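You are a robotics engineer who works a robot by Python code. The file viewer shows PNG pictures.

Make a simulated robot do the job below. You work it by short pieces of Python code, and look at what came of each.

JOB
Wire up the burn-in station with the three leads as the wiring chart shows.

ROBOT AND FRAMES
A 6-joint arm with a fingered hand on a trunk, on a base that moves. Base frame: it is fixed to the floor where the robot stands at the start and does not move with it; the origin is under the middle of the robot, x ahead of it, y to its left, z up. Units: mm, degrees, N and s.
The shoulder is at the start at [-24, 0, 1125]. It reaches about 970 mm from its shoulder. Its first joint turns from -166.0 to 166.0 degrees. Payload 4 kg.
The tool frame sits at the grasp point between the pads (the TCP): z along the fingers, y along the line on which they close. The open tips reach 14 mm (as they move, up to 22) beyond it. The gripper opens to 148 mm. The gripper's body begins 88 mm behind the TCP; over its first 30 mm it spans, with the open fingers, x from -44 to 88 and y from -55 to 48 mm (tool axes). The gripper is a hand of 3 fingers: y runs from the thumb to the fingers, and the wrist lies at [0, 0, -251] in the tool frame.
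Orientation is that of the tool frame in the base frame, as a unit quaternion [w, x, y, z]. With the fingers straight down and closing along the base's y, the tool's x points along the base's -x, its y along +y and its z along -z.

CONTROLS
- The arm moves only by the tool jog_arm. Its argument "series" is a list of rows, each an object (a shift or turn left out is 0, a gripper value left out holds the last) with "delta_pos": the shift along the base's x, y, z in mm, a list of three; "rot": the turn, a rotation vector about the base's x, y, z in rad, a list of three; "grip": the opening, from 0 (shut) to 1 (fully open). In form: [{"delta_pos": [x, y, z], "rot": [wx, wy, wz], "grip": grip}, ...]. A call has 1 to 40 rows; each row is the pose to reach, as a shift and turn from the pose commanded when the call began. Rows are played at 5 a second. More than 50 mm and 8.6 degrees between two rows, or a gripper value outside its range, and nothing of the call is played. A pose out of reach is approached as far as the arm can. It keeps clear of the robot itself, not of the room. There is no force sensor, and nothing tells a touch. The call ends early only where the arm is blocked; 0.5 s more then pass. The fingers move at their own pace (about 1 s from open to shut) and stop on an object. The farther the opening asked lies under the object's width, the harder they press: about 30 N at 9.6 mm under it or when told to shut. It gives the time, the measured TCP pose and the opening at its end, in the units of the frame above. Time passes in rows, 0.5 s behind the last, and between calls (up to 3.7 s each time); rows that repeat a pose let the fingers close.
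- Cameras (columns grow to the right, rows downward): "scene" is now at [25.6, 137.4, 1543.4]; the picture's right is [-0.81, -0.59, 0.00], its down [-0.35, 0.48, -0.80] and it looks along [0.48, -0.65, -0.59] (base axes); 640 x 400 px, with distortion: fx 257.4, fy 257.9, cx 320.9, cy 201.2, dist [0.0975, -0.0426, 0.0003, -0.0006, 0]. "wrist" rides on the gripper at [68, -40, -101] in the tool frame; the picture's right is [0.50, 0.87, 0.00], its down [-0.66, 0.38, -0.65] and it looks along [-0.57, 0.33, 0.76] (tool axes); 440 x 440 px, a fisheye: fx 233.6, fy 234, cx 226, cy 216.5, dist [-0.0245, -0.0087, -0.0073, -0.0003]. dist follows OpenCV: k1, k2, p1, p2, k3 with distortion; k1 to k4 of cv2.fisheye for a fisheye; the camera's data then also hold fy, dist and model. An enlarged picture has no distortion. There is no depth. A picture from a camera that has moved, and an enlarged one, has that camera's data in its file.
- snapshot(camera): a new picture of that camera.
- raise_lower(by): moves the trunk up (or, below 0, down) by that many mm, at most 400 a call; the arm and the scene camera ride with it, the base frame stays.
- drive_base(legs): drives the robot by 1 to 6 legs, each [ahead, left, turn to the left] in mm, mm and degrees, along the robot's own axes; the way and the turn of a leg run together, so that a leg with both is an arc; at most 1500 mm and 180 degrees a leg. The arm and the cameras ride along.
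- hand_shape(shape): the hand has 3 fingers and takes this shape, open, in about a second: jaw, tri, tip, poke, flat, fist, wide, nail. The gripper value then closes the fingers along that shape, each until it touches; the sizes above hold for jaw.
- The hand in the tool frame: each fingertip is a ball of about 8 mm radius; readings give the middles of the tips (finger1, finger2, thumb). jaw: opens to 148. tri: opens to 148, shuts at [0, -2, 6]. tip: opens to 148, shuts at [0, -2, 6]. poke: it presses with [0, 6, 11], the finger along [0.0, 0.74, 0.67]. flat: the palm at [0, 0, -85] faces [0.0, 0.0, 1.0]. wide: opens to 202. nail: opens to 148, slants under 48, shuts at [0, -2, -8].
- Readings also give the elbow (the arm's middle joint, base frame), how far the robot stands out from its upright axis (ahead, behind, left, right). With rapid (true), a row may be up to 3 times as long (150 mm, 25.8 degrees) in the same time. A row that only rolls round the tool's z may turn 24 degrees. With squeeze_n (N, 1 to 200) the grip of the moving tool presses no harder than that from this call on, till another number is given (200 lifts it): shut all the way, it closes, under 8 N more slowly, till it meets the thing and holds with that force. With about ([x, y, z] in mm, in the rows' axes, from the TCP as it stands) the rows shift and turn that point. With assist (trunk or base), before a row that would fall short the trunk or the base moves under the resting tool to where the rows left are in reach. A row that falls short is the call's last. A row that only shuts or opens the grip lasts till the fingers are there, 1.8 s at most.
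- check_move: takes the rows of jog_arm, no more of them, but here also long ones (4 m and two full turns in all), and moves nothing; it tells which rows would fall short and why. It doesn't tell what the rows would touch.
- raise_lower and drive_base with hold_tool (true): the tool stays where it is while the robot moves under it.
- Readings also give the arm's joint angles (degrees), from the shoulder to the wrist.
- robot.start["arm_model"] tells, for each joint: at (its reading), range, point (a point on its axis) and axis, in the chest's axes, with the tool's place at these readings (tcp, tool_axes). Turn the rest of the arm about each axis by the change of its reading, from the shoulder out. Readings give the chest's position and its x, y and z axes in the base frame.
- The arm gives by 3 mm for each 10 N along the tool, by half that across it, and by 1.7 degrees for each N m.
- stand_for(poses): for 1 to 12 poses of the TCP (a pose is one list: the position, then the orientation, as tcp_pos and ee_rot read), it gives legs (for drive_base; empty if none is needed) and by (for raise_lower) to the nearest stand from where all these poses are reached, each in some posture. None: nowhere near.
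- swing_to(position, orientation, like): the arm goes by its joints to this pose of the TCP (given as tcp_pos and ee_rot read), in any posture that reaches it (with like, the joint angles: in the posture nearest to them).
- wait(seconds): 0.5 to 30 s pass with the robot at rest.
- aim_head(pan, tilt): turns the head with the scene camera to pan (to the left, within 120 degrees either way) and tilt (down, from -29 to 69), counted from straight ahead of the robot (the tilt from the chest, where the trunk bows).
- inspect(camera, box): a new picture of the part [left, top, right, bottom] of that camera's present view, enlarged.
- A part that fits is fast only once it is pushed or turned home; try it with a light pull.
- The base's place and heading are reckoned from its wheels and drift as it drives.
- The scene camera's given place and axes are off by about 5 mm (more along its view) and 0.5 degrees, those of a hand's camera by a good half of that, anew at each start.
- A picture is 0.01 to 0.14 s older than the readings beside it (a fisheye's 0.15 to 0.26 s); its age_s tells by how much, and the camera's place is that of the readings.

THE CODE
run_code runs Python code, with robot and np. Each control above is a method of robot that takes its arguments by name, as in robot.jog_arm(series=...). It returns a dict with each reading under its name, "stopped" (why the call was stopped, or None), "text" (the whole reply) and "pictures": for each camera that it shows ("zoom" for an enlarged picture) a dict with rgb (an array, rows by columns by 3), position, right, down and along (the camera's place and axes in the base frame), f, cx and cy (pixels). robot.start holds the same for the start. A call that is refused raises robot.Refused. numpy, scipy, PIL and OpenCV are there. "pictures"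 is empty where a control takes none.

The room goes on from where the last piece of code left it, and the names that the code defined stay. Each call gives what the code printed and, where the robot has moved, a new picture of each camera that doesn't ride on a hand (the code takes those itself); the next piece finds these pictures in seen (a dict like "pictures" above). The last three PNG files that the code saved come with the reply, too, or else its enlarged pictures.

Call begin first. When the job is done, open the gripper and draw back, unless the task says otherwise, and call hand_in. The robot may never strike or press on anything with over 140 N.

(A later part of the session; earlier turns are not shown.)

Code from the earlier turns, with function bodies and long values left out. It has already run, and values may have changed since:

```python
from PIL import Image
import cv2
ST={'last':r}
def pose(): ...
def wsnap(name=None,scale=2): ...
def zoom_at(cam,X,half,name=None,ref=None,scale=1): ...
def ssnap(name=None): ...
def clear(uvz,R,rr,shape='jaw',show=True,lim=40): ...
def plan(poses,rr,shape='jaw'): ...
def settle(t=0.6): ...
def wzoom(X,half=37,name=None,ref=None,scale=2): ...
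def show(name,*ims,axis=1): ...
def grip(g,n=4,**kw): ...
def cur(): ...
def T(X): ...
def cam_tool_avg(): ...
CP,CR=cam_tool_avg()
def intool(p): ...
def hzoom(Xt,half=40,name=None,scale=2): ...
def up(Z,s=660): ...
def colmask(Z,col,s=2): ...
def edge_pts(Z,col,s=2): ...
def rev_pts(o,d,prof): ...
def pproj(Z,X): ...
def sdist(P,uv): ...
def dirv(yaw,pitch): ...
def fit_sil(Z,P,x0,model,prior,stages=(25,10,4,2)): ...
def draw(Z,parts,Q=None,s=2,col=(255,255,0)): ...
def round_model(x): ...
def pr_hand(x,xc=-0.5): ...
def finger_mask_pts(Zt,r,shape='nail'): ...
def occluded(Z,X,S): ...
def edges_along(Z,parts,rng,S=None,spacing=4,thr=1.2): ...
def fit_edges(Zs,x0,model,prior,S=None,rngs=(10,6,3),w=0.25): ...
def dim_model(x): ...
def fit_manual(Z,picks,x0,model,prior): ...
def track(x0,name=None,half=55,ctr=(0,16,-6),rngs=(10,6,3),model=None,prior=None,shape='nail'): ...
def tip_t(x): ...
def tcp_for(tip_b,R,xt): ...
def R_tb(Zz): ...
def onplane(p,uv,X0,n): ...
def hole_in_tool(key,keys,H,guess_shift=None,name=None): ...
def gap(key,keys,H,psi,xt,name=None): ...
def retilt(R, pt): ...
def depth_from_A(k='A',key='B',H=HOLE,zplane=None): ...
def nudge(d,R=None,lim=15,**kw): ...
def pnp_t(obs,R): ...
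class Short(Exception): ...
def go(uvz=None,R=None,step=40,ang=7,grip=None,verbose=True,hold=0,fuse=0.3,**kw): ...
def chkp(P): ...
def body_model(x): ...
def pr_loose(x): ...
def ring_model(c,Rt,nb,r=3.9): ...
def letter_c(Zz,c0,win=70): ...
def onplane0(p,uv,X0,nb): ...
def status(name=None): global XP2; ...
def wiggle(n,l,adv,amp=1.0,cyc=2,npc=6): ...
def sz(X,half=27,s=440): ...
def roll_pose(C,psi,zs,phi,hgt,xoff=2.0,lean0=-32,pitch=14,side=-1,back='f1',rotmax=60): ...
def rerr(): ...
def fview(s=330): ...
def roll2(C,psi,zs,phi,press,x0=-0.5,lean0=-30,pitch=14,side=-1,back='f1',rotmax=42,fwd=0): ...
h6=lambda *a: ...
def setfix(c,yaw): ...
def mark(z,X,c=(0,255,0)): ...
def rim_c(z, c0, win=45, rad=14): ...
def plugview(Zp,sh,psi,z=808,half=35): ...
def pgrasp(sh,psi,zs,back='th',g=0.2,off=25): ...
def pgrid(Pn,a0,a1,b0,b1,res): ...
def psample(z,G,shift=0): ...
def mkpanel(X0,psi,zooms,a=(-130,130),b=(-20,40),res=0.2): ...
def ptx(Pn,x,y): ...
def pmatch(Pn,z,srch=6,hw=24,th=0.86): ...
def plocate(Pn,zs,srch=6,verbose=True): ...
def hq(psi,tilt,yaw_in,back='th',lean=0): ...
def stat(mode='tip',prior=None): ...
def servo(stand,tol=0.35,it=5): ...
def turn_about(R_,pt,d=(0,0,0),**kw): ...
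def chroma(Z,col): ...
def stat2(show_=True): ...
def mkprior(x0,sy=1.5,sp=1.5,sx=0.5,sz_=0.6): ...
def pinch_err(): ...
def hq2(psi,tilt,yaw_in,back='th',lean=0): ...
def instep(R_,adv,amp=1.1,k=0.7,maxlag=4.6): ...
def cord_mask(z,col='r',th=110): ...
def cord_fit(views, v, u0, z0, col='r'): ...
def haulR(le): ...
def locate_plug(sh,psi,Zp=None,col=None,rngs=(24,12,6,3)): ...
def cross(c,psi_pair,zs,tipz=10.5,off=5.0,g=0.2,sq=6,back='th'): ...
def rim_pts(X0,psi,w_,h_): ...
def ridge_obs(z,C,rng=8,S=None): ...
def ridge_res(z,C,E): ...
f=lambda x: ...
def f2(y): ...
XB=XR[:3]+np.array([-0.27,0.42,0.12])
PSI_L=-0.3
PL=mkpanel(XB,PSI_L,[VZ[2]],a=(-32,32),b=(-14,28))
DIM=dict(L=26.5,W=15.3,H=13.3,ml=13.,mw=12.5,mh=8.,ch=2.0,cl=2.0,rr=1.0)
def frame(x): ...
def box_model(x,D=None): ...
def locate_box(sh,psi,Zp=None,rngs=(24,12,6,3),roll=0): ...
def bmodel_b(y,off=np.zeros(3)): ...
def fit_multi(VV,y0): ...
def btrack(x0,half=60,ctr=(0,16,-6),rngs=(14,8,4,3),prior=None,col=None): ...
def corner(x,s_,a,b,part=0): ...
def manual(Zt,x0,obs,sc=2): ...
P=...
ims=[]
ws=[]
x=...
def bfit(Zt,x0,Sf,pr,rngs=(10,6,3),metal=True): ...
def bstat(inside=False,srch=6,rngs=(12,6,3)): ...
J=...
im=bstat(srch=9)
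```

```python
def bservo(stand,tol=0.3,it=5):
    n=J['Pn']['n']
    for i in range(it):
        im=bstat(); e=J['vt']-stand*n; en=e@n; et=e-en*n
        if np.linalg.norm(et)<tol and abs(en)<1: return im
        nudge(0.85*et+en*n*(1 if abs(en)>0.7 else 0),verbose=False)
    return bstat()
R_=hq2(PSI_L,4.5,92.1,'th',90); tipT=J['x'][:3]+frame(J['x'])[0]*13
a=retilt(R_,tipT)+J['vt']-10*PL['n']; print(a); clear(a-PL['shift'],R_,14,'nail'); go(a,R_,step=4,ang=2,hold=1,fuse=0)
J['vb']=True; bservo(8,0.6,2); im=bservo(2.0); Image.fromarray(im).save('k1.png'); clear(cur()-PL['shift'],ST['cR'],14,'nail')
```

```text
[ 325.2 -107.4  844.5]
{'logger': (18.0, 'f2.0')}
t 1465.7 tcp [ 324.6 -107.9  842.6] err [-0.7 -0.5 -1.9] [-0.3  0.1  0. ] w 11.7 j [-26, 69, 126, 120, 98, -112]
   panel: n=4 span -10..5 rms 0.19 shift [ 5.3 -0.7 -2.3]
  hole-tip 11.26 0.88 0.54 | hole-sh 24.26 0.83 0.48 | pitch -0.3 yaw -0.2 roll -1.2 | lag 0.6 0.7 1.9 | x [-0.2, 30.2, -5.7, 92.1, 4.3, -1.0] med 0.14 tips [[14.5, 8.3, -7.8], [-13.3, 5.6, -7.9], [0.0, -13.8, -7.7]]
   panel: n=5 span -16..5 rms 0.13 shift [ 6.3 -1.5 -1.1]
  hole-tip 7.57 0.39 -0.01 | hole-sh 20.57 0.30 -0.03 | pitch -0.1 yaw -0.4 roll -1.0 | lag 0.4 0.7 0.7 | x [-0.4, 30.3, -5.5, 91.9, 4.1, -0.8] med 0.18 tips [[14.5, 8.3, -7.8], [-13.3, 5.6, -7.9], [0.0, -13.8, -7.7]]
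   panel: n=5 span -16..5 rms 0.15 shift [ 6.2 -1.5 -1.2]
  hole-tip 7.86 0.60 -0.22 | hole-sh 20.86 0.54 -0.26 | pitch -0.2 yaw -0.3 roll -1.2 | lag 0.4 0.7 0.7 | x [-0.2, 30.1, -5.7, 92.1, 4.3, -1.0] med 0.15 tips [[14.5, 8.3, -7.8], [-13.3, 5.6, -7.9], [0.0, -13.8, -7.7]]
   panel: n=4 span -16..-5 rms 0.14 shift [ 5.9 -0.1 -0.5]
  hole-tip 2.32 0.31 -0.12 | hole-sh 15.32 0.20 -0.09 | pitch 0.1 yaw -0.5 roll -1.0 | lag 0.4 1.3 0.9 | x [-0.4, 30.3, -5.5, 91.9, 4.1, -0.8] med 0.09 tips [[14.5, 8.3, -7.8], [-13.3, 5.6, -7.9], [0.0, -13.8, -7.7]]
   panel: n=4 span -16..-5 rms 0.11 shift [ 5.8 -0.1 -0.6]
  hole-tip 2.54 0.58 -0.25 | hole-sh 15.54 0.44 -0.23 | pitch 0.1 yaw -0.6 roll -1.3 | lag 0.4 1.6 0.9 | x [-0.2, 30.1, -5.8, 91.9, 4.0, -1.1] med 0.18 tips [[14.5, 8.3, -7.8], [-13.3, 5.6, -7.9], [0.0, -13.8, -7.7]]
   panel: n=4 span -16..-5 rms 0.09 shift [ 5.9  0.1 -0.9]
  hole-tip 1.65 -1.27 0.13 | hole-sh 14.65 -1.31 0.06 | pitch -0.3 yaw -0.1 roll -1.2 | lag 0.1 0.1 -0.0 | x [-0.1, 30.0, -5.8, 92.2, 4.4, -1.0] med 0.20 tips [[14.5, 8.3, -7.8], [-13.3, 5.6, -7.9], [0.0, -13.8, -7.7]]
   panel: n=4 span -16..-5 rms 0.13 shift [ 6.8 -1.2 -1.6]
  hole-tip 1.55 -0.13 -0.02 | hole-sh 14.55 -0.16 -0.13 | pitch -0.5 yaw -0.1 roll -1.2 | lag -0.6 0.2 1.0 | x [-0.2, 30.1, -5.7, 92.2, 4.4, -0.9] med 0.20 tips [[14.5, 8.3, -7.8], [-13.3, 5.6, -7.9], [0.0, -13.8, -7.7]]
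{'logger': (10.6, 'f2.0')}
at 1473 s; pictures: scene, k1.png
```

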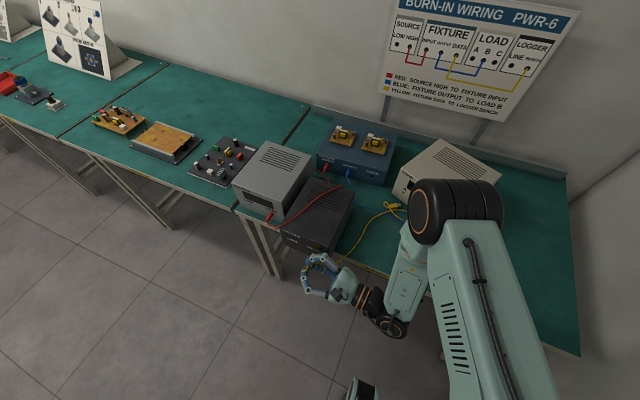

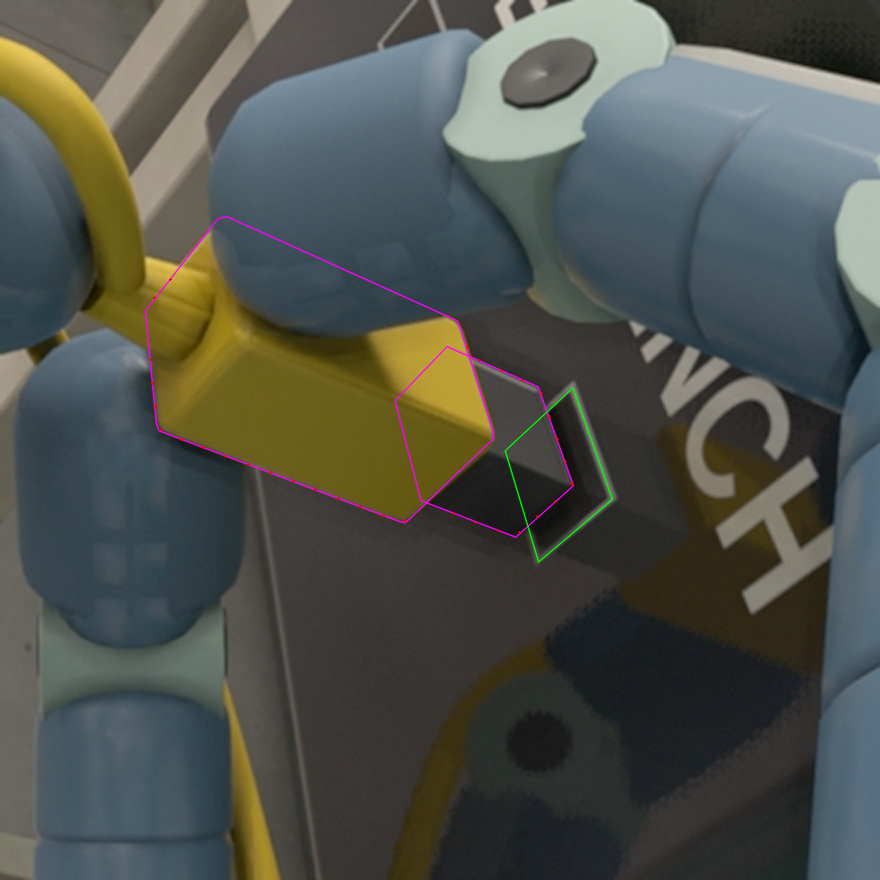

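```python
R_=hq2(PSI_L,4.5,92.1,'th',91); turn_about(R_,tipT); bstat()
n,l=PL['n'],PL['l']; ims=[]
nudge(n*3,verbose=False); ims.append(cv2.resize(bstat(),(440,440)))
wiggle(n,l,2.0,0.6); ims.append(cv2.resize(bstat(True),(440,440))); show('k1.png',*ims); Image.fromarray(J['im']).save('k2.png')
```

```text
panel: n=4 span -22..-5 rms 0.11 shift [ 6.3 -1.3 -0.8]
  hole-tip 1.36 0.31 -0.68 | hole-sh 14.36 0.26 -0.72 | pitch -0.2 yaw -0.2 roll 0.0 | lag -0.3 0.4 0.1 | x [-0.4, 30.2, -5.5, 92.1, 4.3, -0.9] med 0.17 tips [[14.5, 8.3, -7.8], [-13.3, 5.6, -7.9], [0.0, -13.8, -7.7]]
   panel: n=4 span -22..-5 rms 0.13 shift [ 5.8 -2.3 -1. ]
  hole-tip -0.72 1.57 -1.70 | hole-sh 12.27 1.10 -1.33 | pitch 1.6 yaw -2.1 roll -0.6 | lag 0.5 -0.3 0.5 | x [0.9, 30.1, -6.8, 90.3, 2.4, -1.4] med 0.18 tips [[14.1, 7.9, -8.3], [-11.7, 5.9, -7.7], [0.0, -13.8, -7.7]]
err [-1.6  0.3 -1.4]
   panel: n=4 span -22..-5 rms 0.12 shift [ 5.1 -1.5 -0.6]
  hole-tip -2.87 0.54 -1.07 | hole-sh 10.13 0.50 -0.82 | pitch 1.1 yaw -0.1 roll 0.3 | lag 1.6 -0.3 1.4 | x [0.6, 29.7, -6.2, 90.9, 4.4, -0.5] med 0.40 tips [[14.1, 7.9, -8.3], [-11.7, 5.9, -7.7], [0.0, -13.8, -7.7]]
at 1479 s; pictures: scene, k1.png, k2.png
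```

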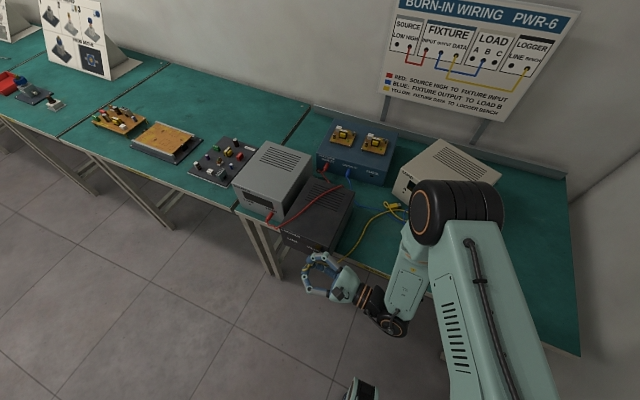

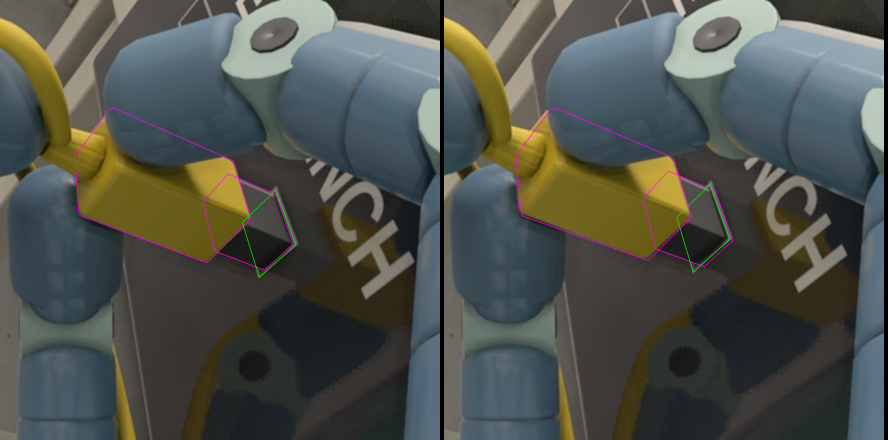

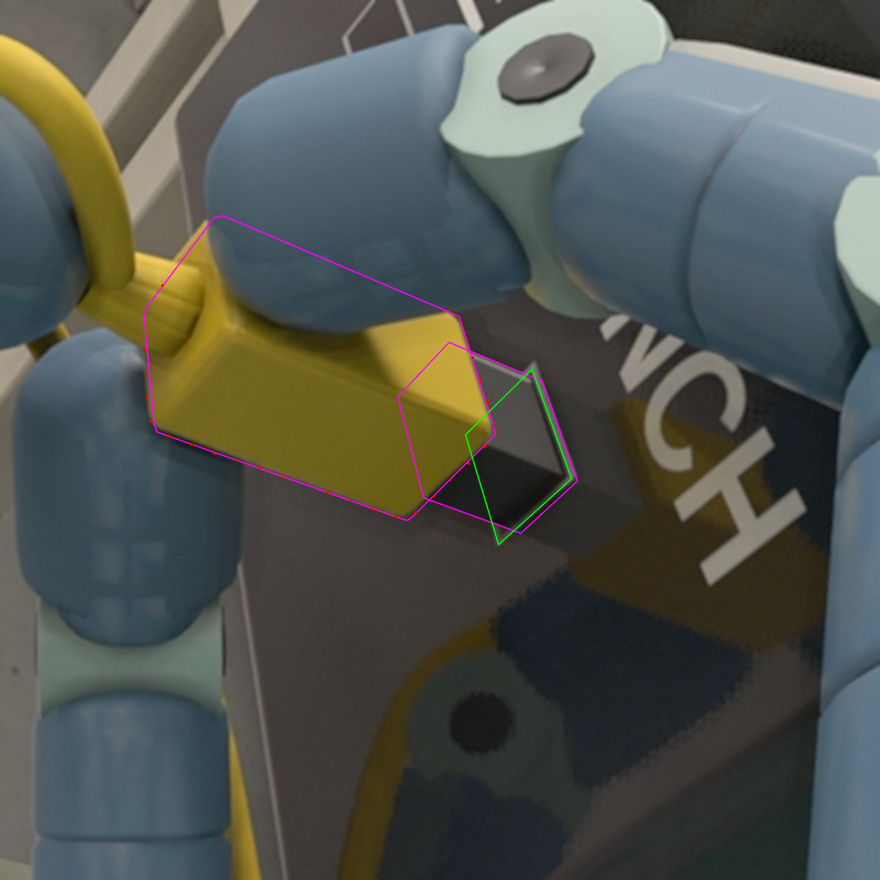

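```python
ims=[]
wiggle(n,l,2.0,0.6); ims.append(cv2.resize(bstat(True),(440,440))); clear(T(pose()[0])-PL['shift'],pose()[1],14,'nail')
if J['lag']@n<3:
    turn_about(hq2(PSI_L,7.5,92.1,'th',91),[0,6.5,-7.6]); wiggle(n,l,1.8,0.6); ims.append(cv2.resize(bstat(True),(440,440))); clear(T(pose()[0])-PL['shift'],pose()[1],14,'nail')
show('k1.png',*ims); Image.fromarray(J['im']).save('k2.png')
```

```text
err [-0.8 -1.2 -1.1]
   panel: n=4 span -22..-5 rms 0.13 shift [ 6.5 -1.8 -0.3]
  hole-tip -3.68 0.41 -1.01 | hole-sh 9.32 0.44 -0.73 | pitch 1.2 yaw 0.1 roll 1.1 | lag 0.8 1.2 1.1 | x [0.8, 29.1, -6.2, 90.8, 4.7, 0.3] med 0.41 tips [[14.1, 7.9, -8.3], [-11.7, 5.9, -7.7], [0.0, -13.8, -7.7]]
{'logger': (4.3, 'f2.0')}
err [-0.4 -0.7 -0.1]
   panel: n=4 span -22..-5 rms 0.19 shift [ 5.9 -1.2 -0.5]
  hole-tip -6.10 0.96 -1.14 | hole-sh 6.88 0.41 -0.92 | pitch 1.0 yaw -2.5 roll 1.1 | lag 0.5 0.7 0.1 | x [-0.1, 29.2, -5.1, 91.1, 5.2, 0.5] med 0.41 tips [[14.1, 7.9, -8.3], [-13.6, 6.0, -7.9], [-0.4, -14.1, -7.7]]
{'logger': (3.3, 'f2.0')}
at 1487 s; pictures: scene, k1.png, k2.png
```

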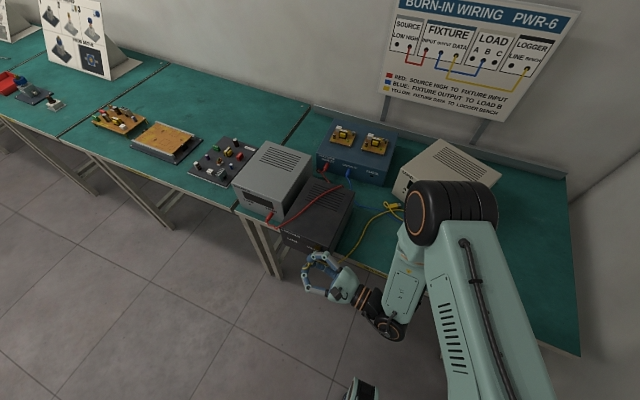

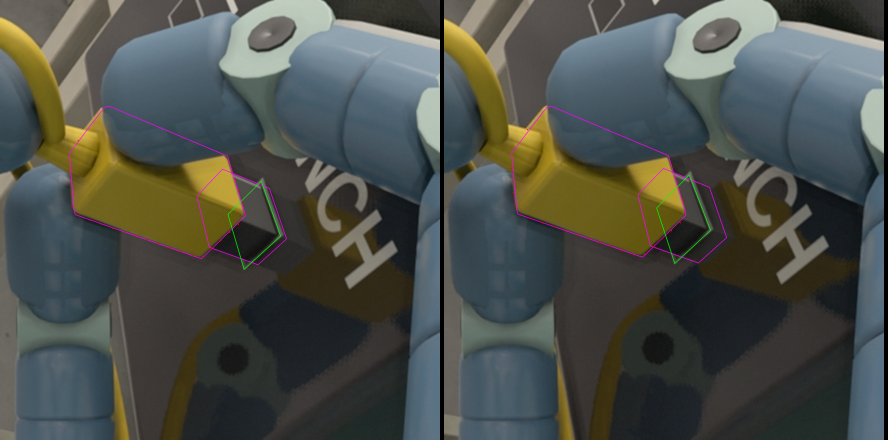

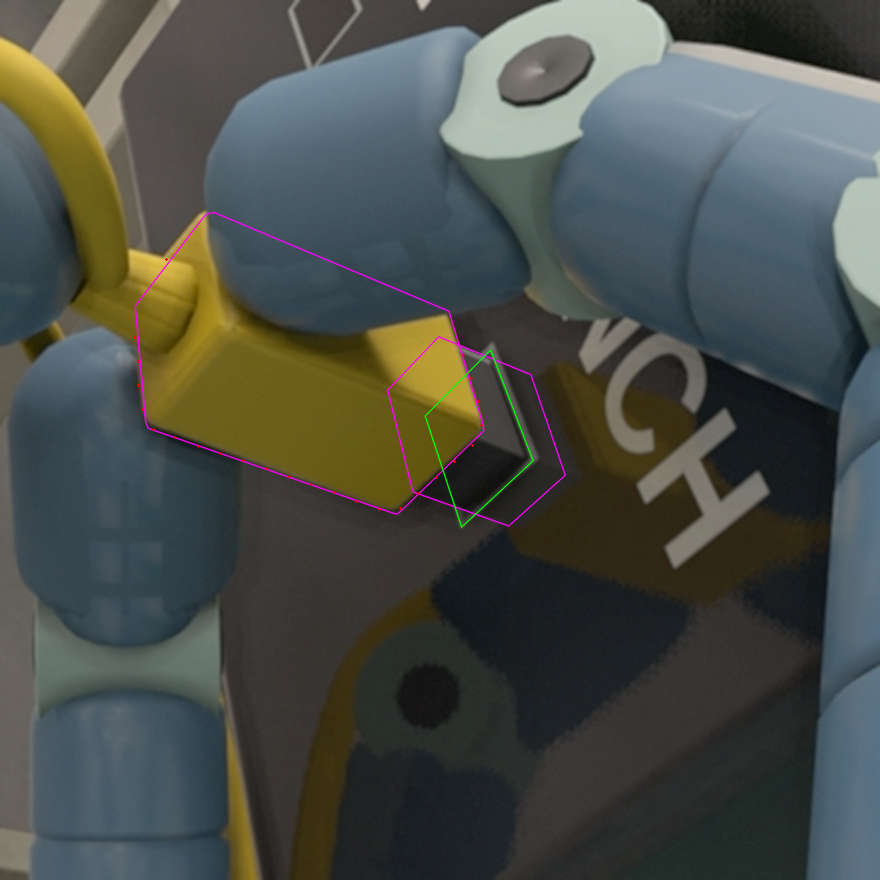

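```python
ims=[]
for t in (10.5,13):
    turn_about(hq2(PSI_L,t,92.1,'th',91),[0,6.5,-7.6],0.6*l); wiggle(n,l,1.5,0.6); ims.append(cv2.resize(bstat(True),(440,440))); clear(T(pose()[0])-PL['shift'],pose()[1],14,'nail')
    if J['lag']@n>2 or J['vs']@n<4: break
show('k1.png',*ims); Image.fromarray(J['im']).save('k2.png')
```

```text
err [-0.2 -1.   0.2]
   panel: n=3 span -22..-10 rms 0.04 shift [ 5.4 -1.1 -0.3]
  hole-tip -6.41 1.34 -1.19 | hole-sh 6.56 0.45 -1.04 | pitch 0.7 yaw -3.9 roll 1.1 | lag 0.2 1.0 -0.2 | x [-0.0, 28.4, -4.7, 91.2, 6.4, 0.5] med 0.30 tips [[14.1, 7.9, -8.3], [-13.6, 6.0, -7.9], [0.2, -13.5, -7.8]]
{'logger': (2.8, 'f2.0')}
err [-1.5  0.7 -1.3]
   panel: n=2 span -22..-16 rms 0.02 shift [ 5.2 -0.8 -0.5]
  hole-tip -6.83 1.39 -1.20 | hole-sh 6.09 0.04 -0.81 | pitch 1.7 yaw -6.0 roll 0.5 | lag 1.6 -0.6 1.3 | x [0.7, 27.5, -4.2, 90.3, 7.2, -0.0] med 0.31 tips [[14.1, 7.9, -8.3], [-13.6, 6.0, -7.9], [0.2, -13.5, -7.8]]
{'logger': (4.0, 'f2.0')}
at 1495 s; pictures: scene, k1.png, k2.png
```

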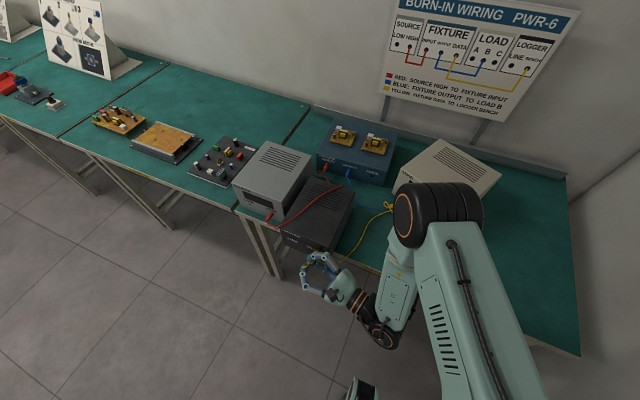

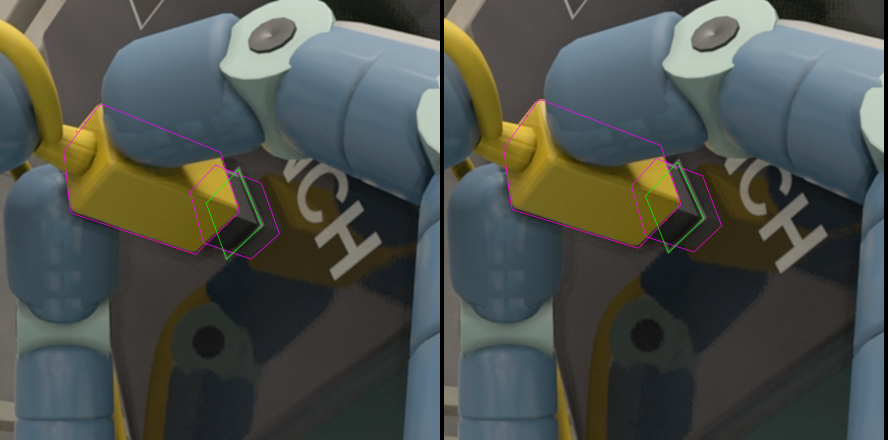

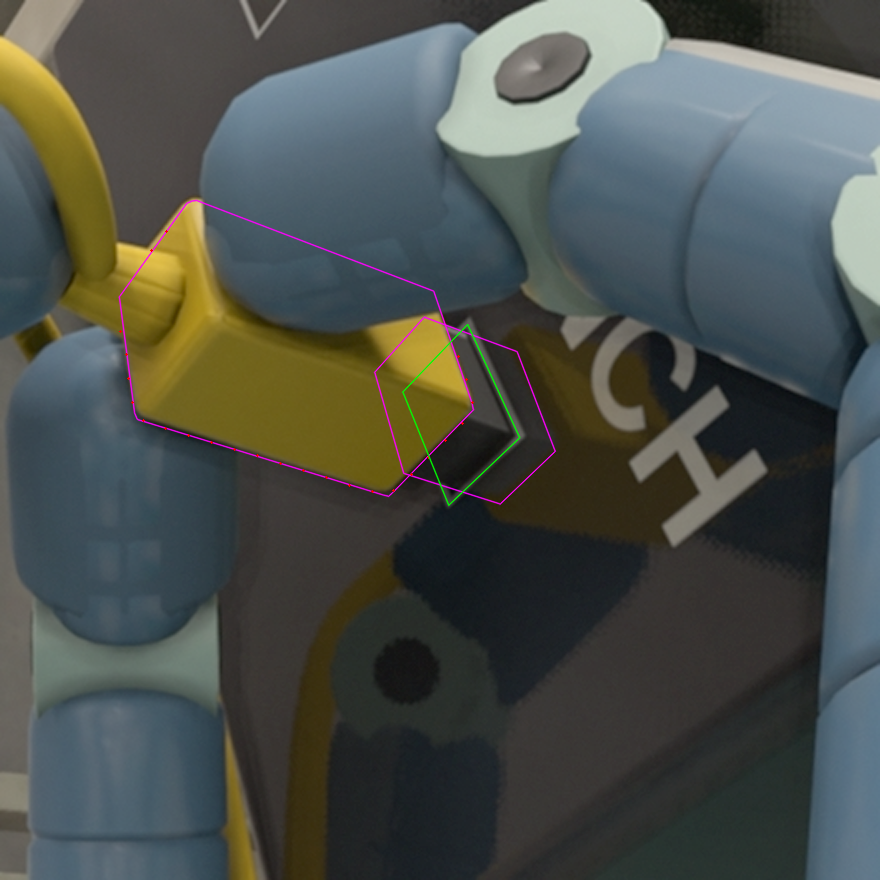

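```python
def perr():
    x=J['x']; d=frame(x)[0]; pin=x[:3]+d*(6.5-x[1])/d[1]; v=J['Rt'].T@(J['Ht']-pin); n=J['Pn']['n']; return v-(v@n)*n
print(perr()); ims=[]
nudge(-2.2*l-0.5*n,verbose=False); ims.append(cv2.resize(bstat(True),(440,440))); print(perr())
wiggle(n,l,1.0,0.7); ims.append(cv2.resize(bstat(True),(440,440))); print(perr()); clear(T(pose()[0])-PL['shift'],pose()[1],14,'nail')
show('k1.png',*ims); Image.fromarray(J['im']).save('k2.png')
```

```text
[-0.  -2.2 -0.2]
   panel: n=2 span -22..-16 rms 0.03 shift [5.5 0.1 0.7]
  hole-tip -6.73 1.29 -1.20 | hole-sh 6.25 0.55 -0.82 | pitch 1.7 yaw -3.2 roll 0.2 | lag 1.1 0.7 0.7 | x [0.5, 27.5, -2.6, 90.5, 10.0, -0.3] med 0.29 tips [[14.1, 7.9, -8.3], [-13.6, 6.0, -7.9], [0.2, -13.5, -7.8]]
[-0.  -0.6 -0.2]
err [-1.9 -0.3 -1.5]
   panel: n=2 span -22..-16 rms 0.04 shift [ 4.7 -0.3 -1.4]
  hole-tip -7.02 1.27 -1.24 | hole-sh 5.94 0.47 -0.73 | pitch 2.3 yaw -3.5 roll -1.2 | lag 1.9 0.3 1.5 | x [1.0, 26.8, -2.7, 89.7, 9.6, -1.6] med 0.37 tips [[14.1, 7.9, -8.3], [-13.6, 6.0, -7.9], [-0.5, -15.1, -8.4]]
[-0.  -0.8  0.1]
{'logger': (3.4, 'f2.0')}
at 1500 s; pictures: scene, k1.png, k2.png
```

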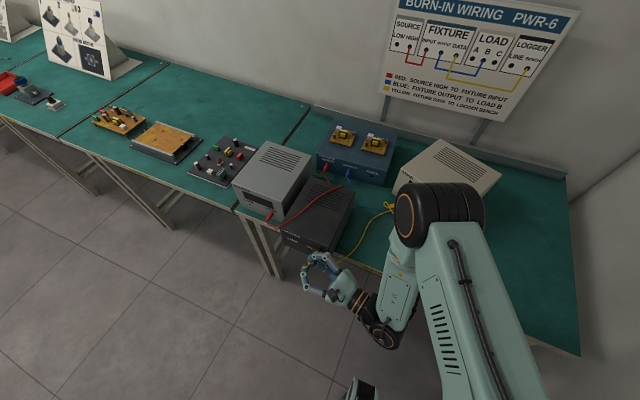

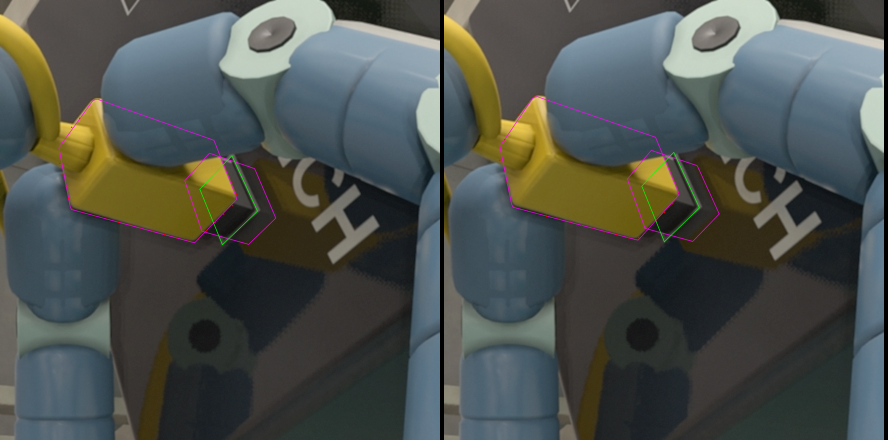

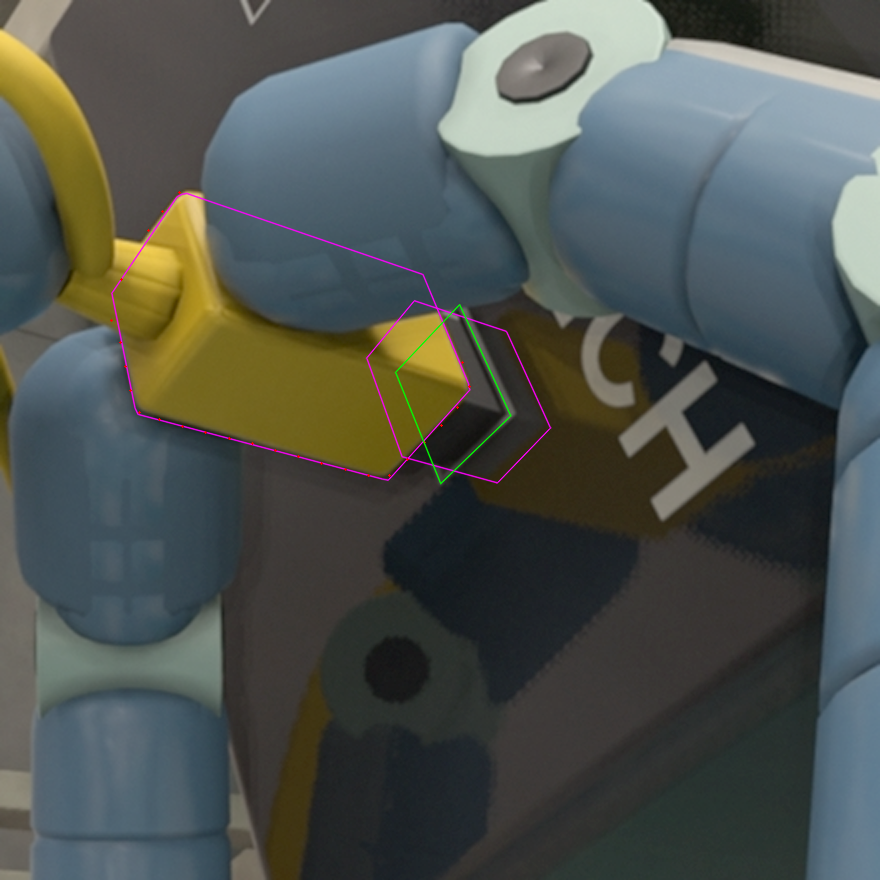

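```python
ims=[]
nudge(-2.0*n-0.6*l,verbose=False); ims.append(cv2.resize(bstat(True),(440,440)))
nudge(-1.5*n,verbose=False); ims.append(cv2.resize(bstat(True),(440,440)))
nudge(-1.5*n,verbose=False); ims.append(cv2.resize(bstat(True),(440,440)))
show('k1.png',*ims); print(perr()); Image.fromarray(wsnap()['rgb']).resize((880,880),Image.LANCZOS).save('k2.png')
```

```text
panel: n=2 span -22..-16 rms 0.02 shift [ 6.2 -1.7 -0.6]
  hole-tip -7.13 1.19 -1.17 | hole-sh 5.85 0.55 -0.83 | pitch 1.5 yaw -2.9 roll -1.3 | lag 0.6 -0.5 0.4 | x [0.3, 27.9, -2.0, 90.5, 10.4, -1.8] med 0.36 tips [[13.5, 8.0, -8.1], [-13.6, 6.0, -7.9], [-0.2, -14.0, -8.4]]
   panel: n=2 span -22..-16 rms 0.04 shift [ 5.8 -0.9 -0.6]
  hole-tip -6.71 1.20 -1.16 | hole-sh 6.28 0.87 -0.65 | pitch 2.2 yaw -1.4 roll -1.5 | lag -1.2 1.0 2.1 | x [1.0, 28.5, -1.6, 89.8, 11.8, -1.8] med 0.23 tips [[13.5, 8.0, -8.1], [-11.6, 7.0, -7.4], [-0.2, -14.0, -8.4]]
   panel: n=2 span -22..-16 rms 0.02 shift [ 6.4 -2.  -1.3]
  hole-tip -7.43 0.98 -1.09 | hole-sh 5.54 0.48 -0.51 | pitch 2.6 yaw -2.2 roll -1.4 | lag 0.3 1.2 1.6 | x [1.4, 29.7, -2.0, 89.4, 11.0, -1.7] med 0.33 tips [[13.5, 8.0, -8.1], [-11.6, 7.0, -7.4], [-0.6, -13.4, -8.1]]
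[-0.  -0.4  0.5]
at 1504 s; pictures: scene, k1.png, k2.png
```

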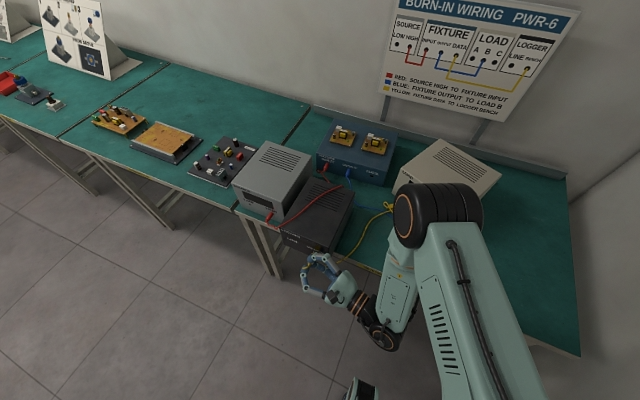

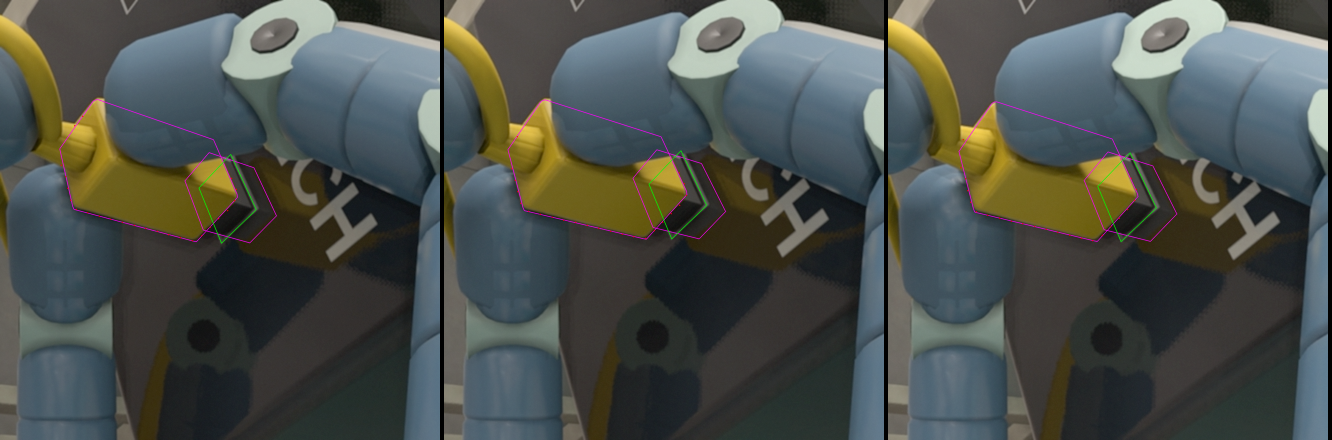

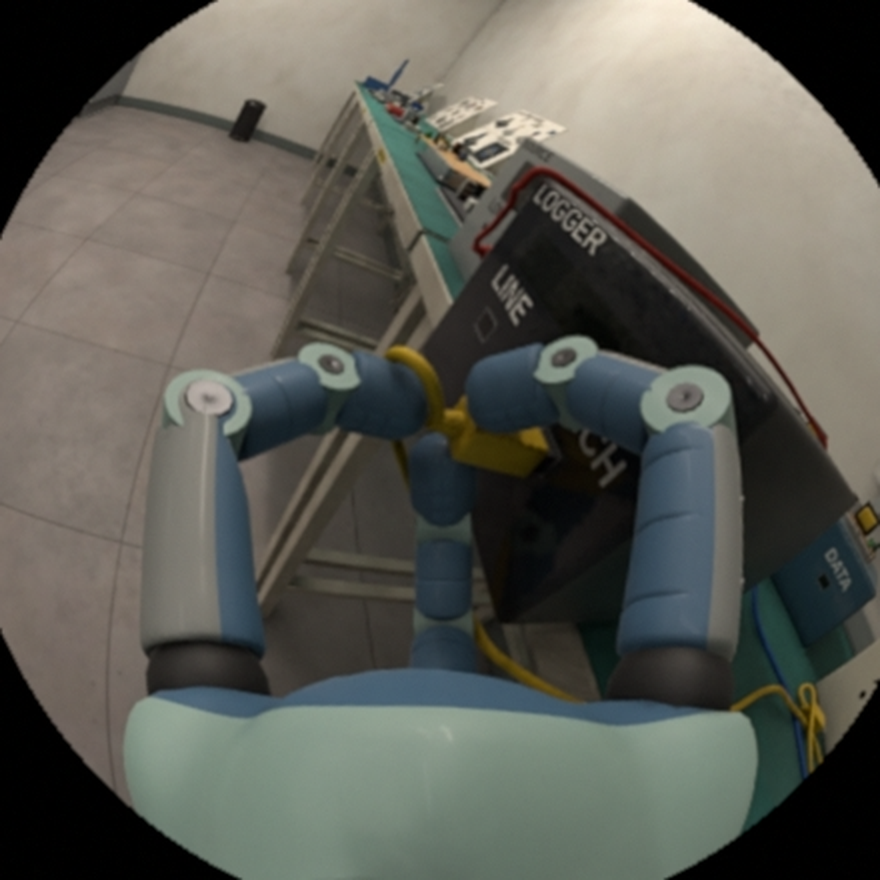

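```python
s=ssnap(); z=zoom_at('scene',(600,-280,810),70,None,s); Image.fromarray(z['rgb']).save('k2.png')
nudge(0.8*n,verbose=False); ims=[]
grip(0.13,4); ims.append(cv2.resize(bstat(True),(440,440)))
settle(2); ims.append(cv2.resize(bstat(True),(440,440))); show('k1.png',*ims)
```

```text
w 19.1 [[15.1, 8.1, -7.6], [-14.4, 8.6, -7.9], [0.0, -17.7, -8.3]] tcp [ 344.9 -107.8  844.3]
   panel: n=2 span -22..-16 rms 0.04 shift [ 6.2 -1.3 -0.6]
  hole-tip -6.06 1.39 -1.31 | hole-sh 6.92 0.64 -1.04 | pitch 1.2 yaw -3.3 roll -1.8 | lag -1.2 0.4 0.4 | x [0.6, 28.6, -1.4, 90.8, 9.9, -2.4] med 0.29 tips [[15.1, 8.1, -7.6], [-14.4, 8.6, -7.9], [0.0, -17.7, -8.3]]
   panel: n=2 span -22..-16 rms 0.04 shift [ 6.3 -1.4 -0.5]
  hole-tip -6.01 1.40 -1.31 | hole-sh 6.96 0.63 -1.03 | pitch 1.2 yaw -3.4 roll -2.5 | lag -1.1 0.5 0.4 | x [0.6, 28.6, -1.5, 90.7, 9.8, -3.0] med 0.35 tips [[15.1, 8.1, -7.6], [-14.4, 8.6, -7.9], [-0.6, -16.6, -7.6]]
at 1510 s; pictures: scene, k2.png, k1.png
```

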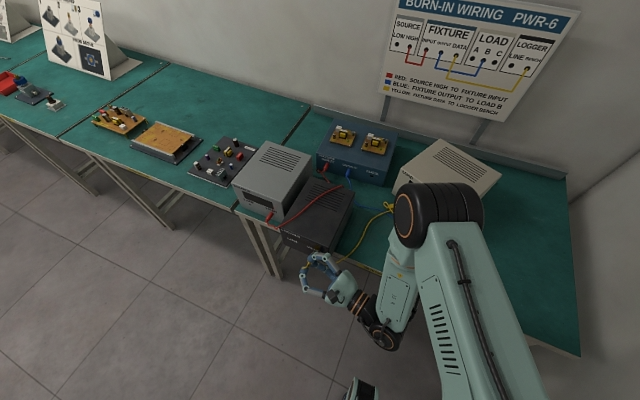

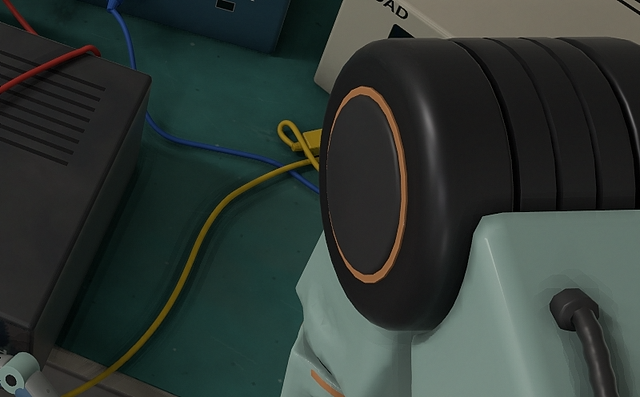

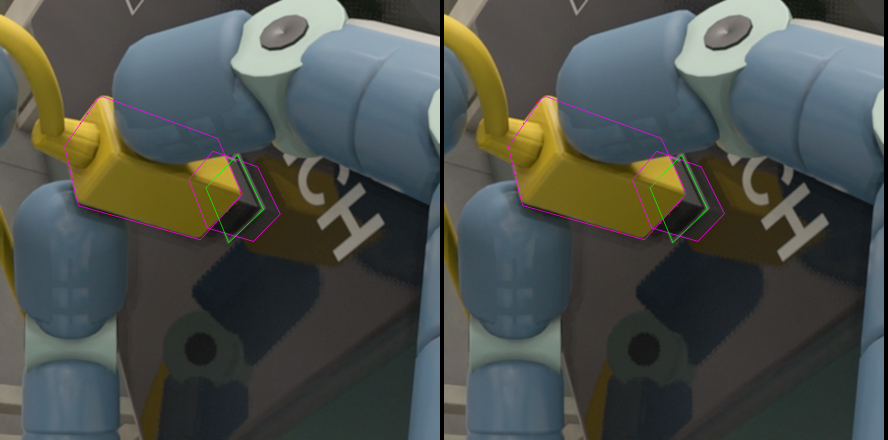

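```python
ims=[]
grip(0.16,4); settle(1); ims.append(cv2.resize(bstat(True),(440,440)))
grip(0.2,4); settle(2); ims.append(cv2.resize(bstat(True),(440,440))); show('k1.png',*ims); clear(T(pose()[0])-PL['shift'],pose()[1],22,'nail')
```

```text
w 23.8 [[17.5, 9.8, -8.2], [-16.1, 10.0, -7.7], [0.8, -21.1, -8.1]] tcp [ 344.9 -107.8  844.3]
   panel: n=3 span -22..-10 rms 0.04 shift [ 6.  -1.5 -0.5]
  hole-tip -5.79 1.41 -1.23 | hole-sh 7.19 0.65 -1.14 | pitch 0.4 yaw -3.4 roll -2.4 | lag -1.2 0.4 0.4 | x [0.9, 28.1, -1.7, 91.6, 9.8, -3.1] med 0.44 tips [[17.5, 9.8, -8.2], [-16.9, 10.2, -7.6], [0.8, -21.1, -8.1]]
w 29.5 [[19.9, 10.8, -7.8], [-19.8, 11.0, -8.5], [-0.1, -22.6, -8.1]] tcp [ 344.9 -107.8  844.3]
   panel: n=4 span -22..-5 rms 0.10 shift [ 6.  -1.5 -0.5]
  hole-tip -5.17 1.30 -1.06 | hole-sh 7.81 0.60 -1.30 | pitch -1.1 yaw -3.1 roll -1.5 | lag -1.1 0.4 0.4 | x [1.1, 27.5, -1.8, 93.1, 10.1, -2.4] med 0.42 tips [[19.9, 10.8, -7.8], [-19.5, 11.6, -8.2], [0.1, -23.4, -8.5]]
{'logger': (4.7, 'f2.1')}
at 1518 s; pictures: scene, k1.png
```

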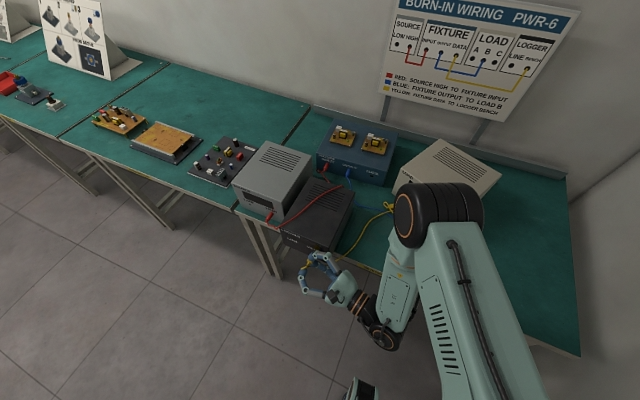

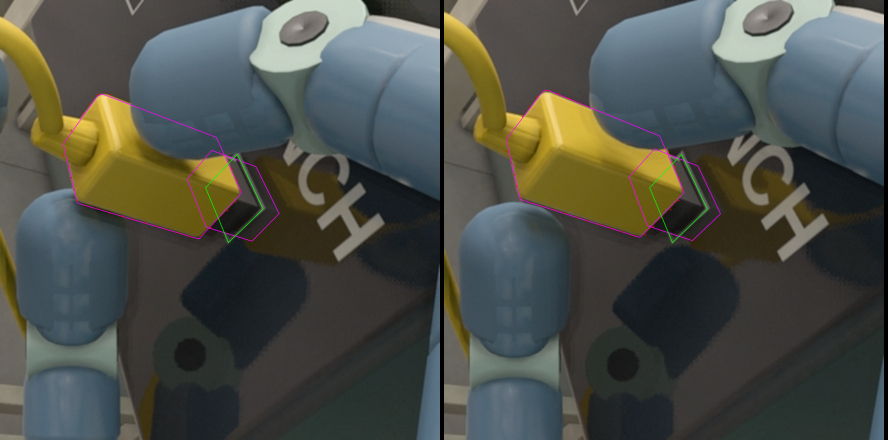

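```python
settle(6); im=bstat(True); Image.fromarray(im).save('k1.png'); Image.fromarray(wsnap()['rgb']).resize((880,880),Image.LANCZOS).save('k2.png')
s=ssnap(); z=zoom_at('scene',(340,-113,835),45,None,s); Image.fromarray(z['rgb']).resize((960,600),Image.LANCZOS).save('k3.png')
```

```text
panel: n=4 span -22..-5 rms 0.09 shift [ 5.9 -1.5 -0.4]
  hole-tip -5.24 1.12 -0.88 | hole-sh 7.75 0.49 -1.16 | pitch -1.2 yaw -2.8 roll -0.9 | lag -1.1 0.5 0.4 | x [0.9, 27.5, -1.7, 93.2, 10.4, -1.9] med 0.34 tips [[19.9, 10.8, -7.8], [-19.5, 11.6, -8.2], [0.1, -23.4, -8.5]]
at 1525 s; pictures: scene, k1.png, k2.png, k3.png
```

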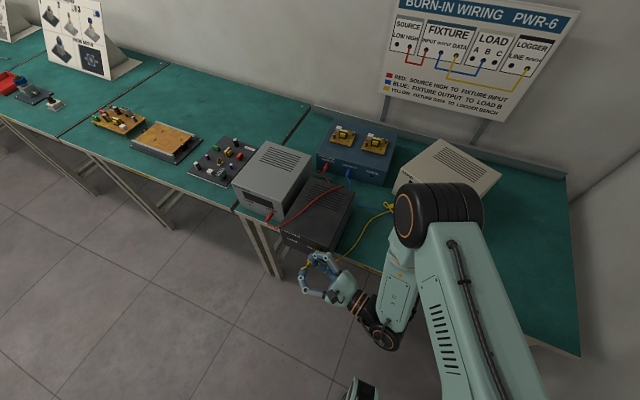

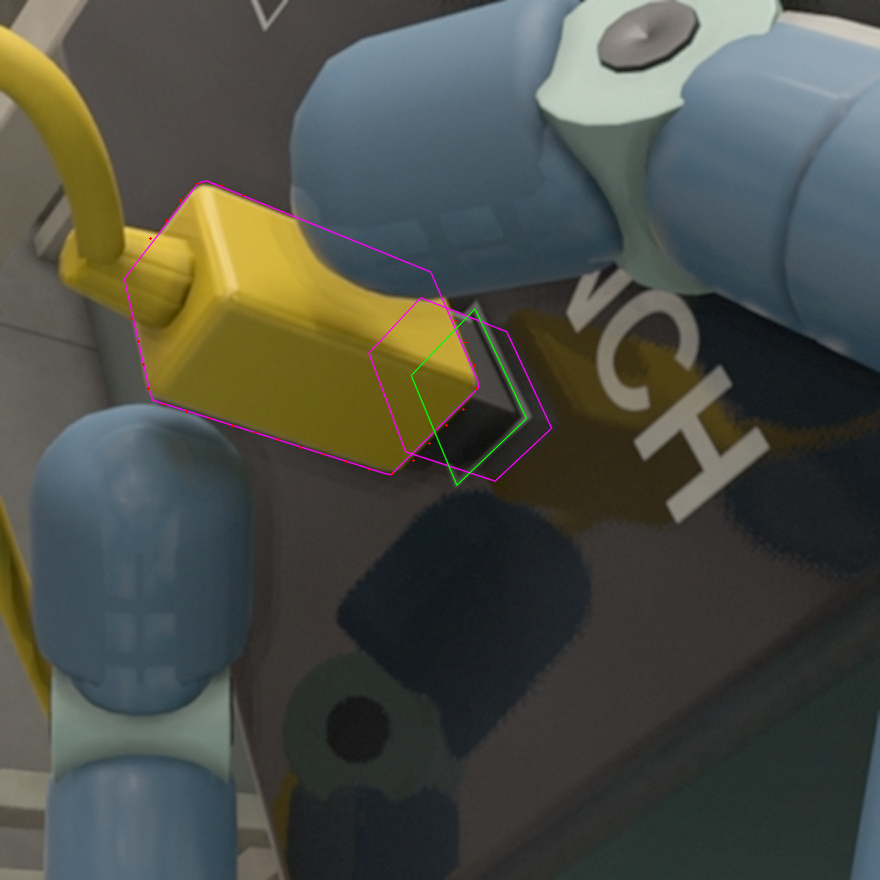

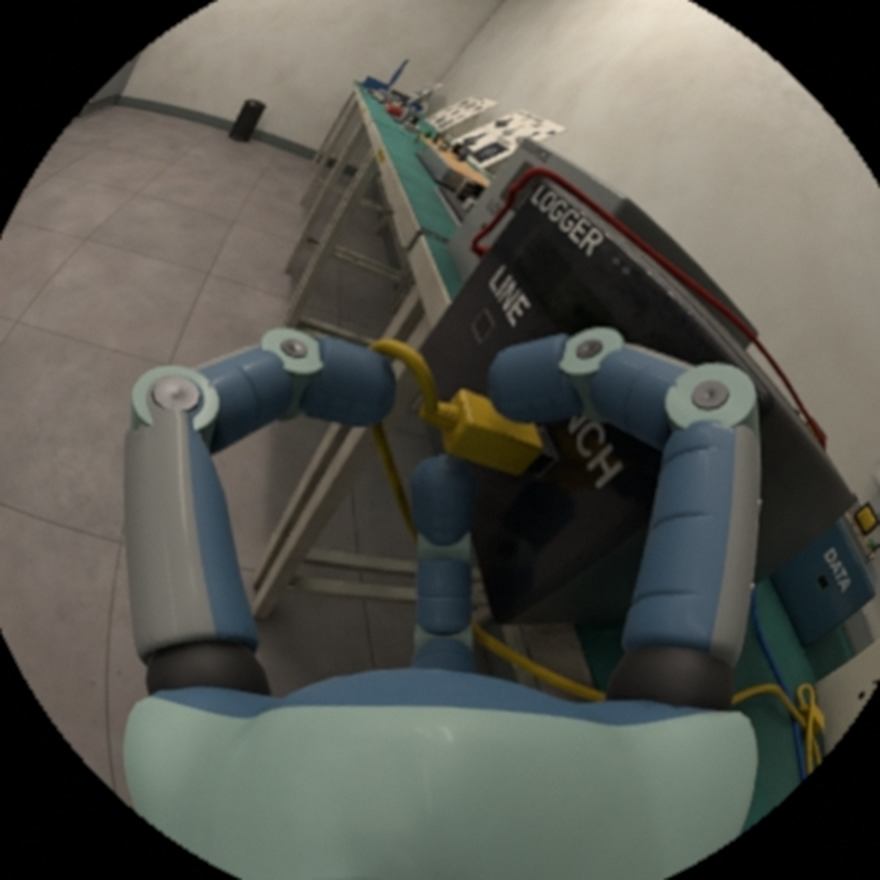

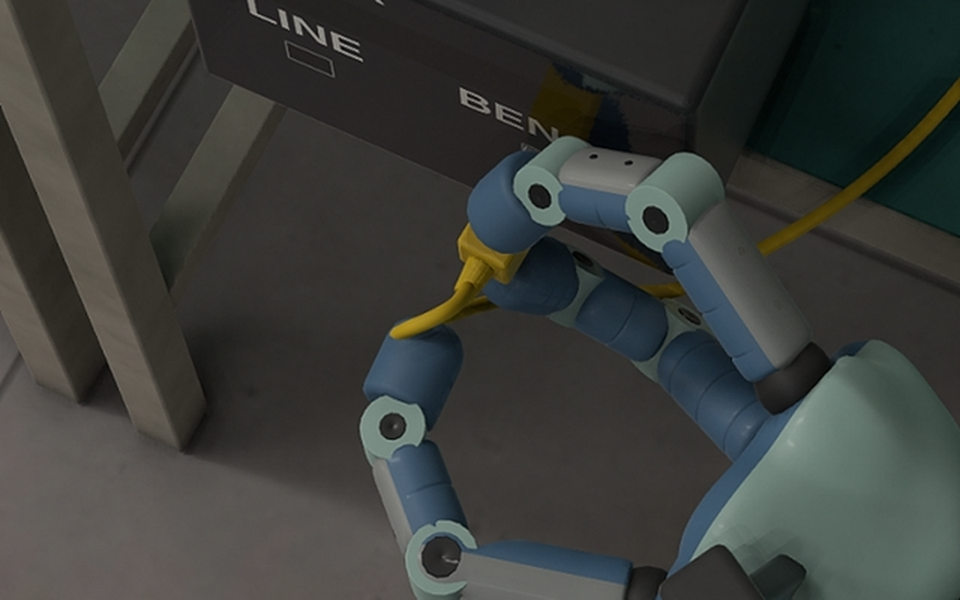

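```python
ims=[]
for d in (8,10):
    nudge(-d*l+[0.2*d*0,0,0],step=1.5,verbose=False); settle(); ims.append(hzoom([0,20,4],70)['rgb'])
go(cur()-22*l-6*n,step=3,hold=1,fuse=0); settle(); ims.append(hzoom([0,25,25],70)['rgb']); show('k1.png',*ims)
s=ssnap(); z=zoom_at('scene',(340,-113,835),45,None,s); Image.fromarray(z['rgb']).resize((960,600),Image.LANCZOS).save('k3.png')
```

```text
t 1531.2 tcp [ 337.4 -147.7  845.3] err [-0.1 -0.4  0.6] [-0.3  0.1 -0.4] w 30.0 j [-21, 71, 130, 122, 104, -117]
at 1532 s; pictures: scene, k1.png, k3.png
```

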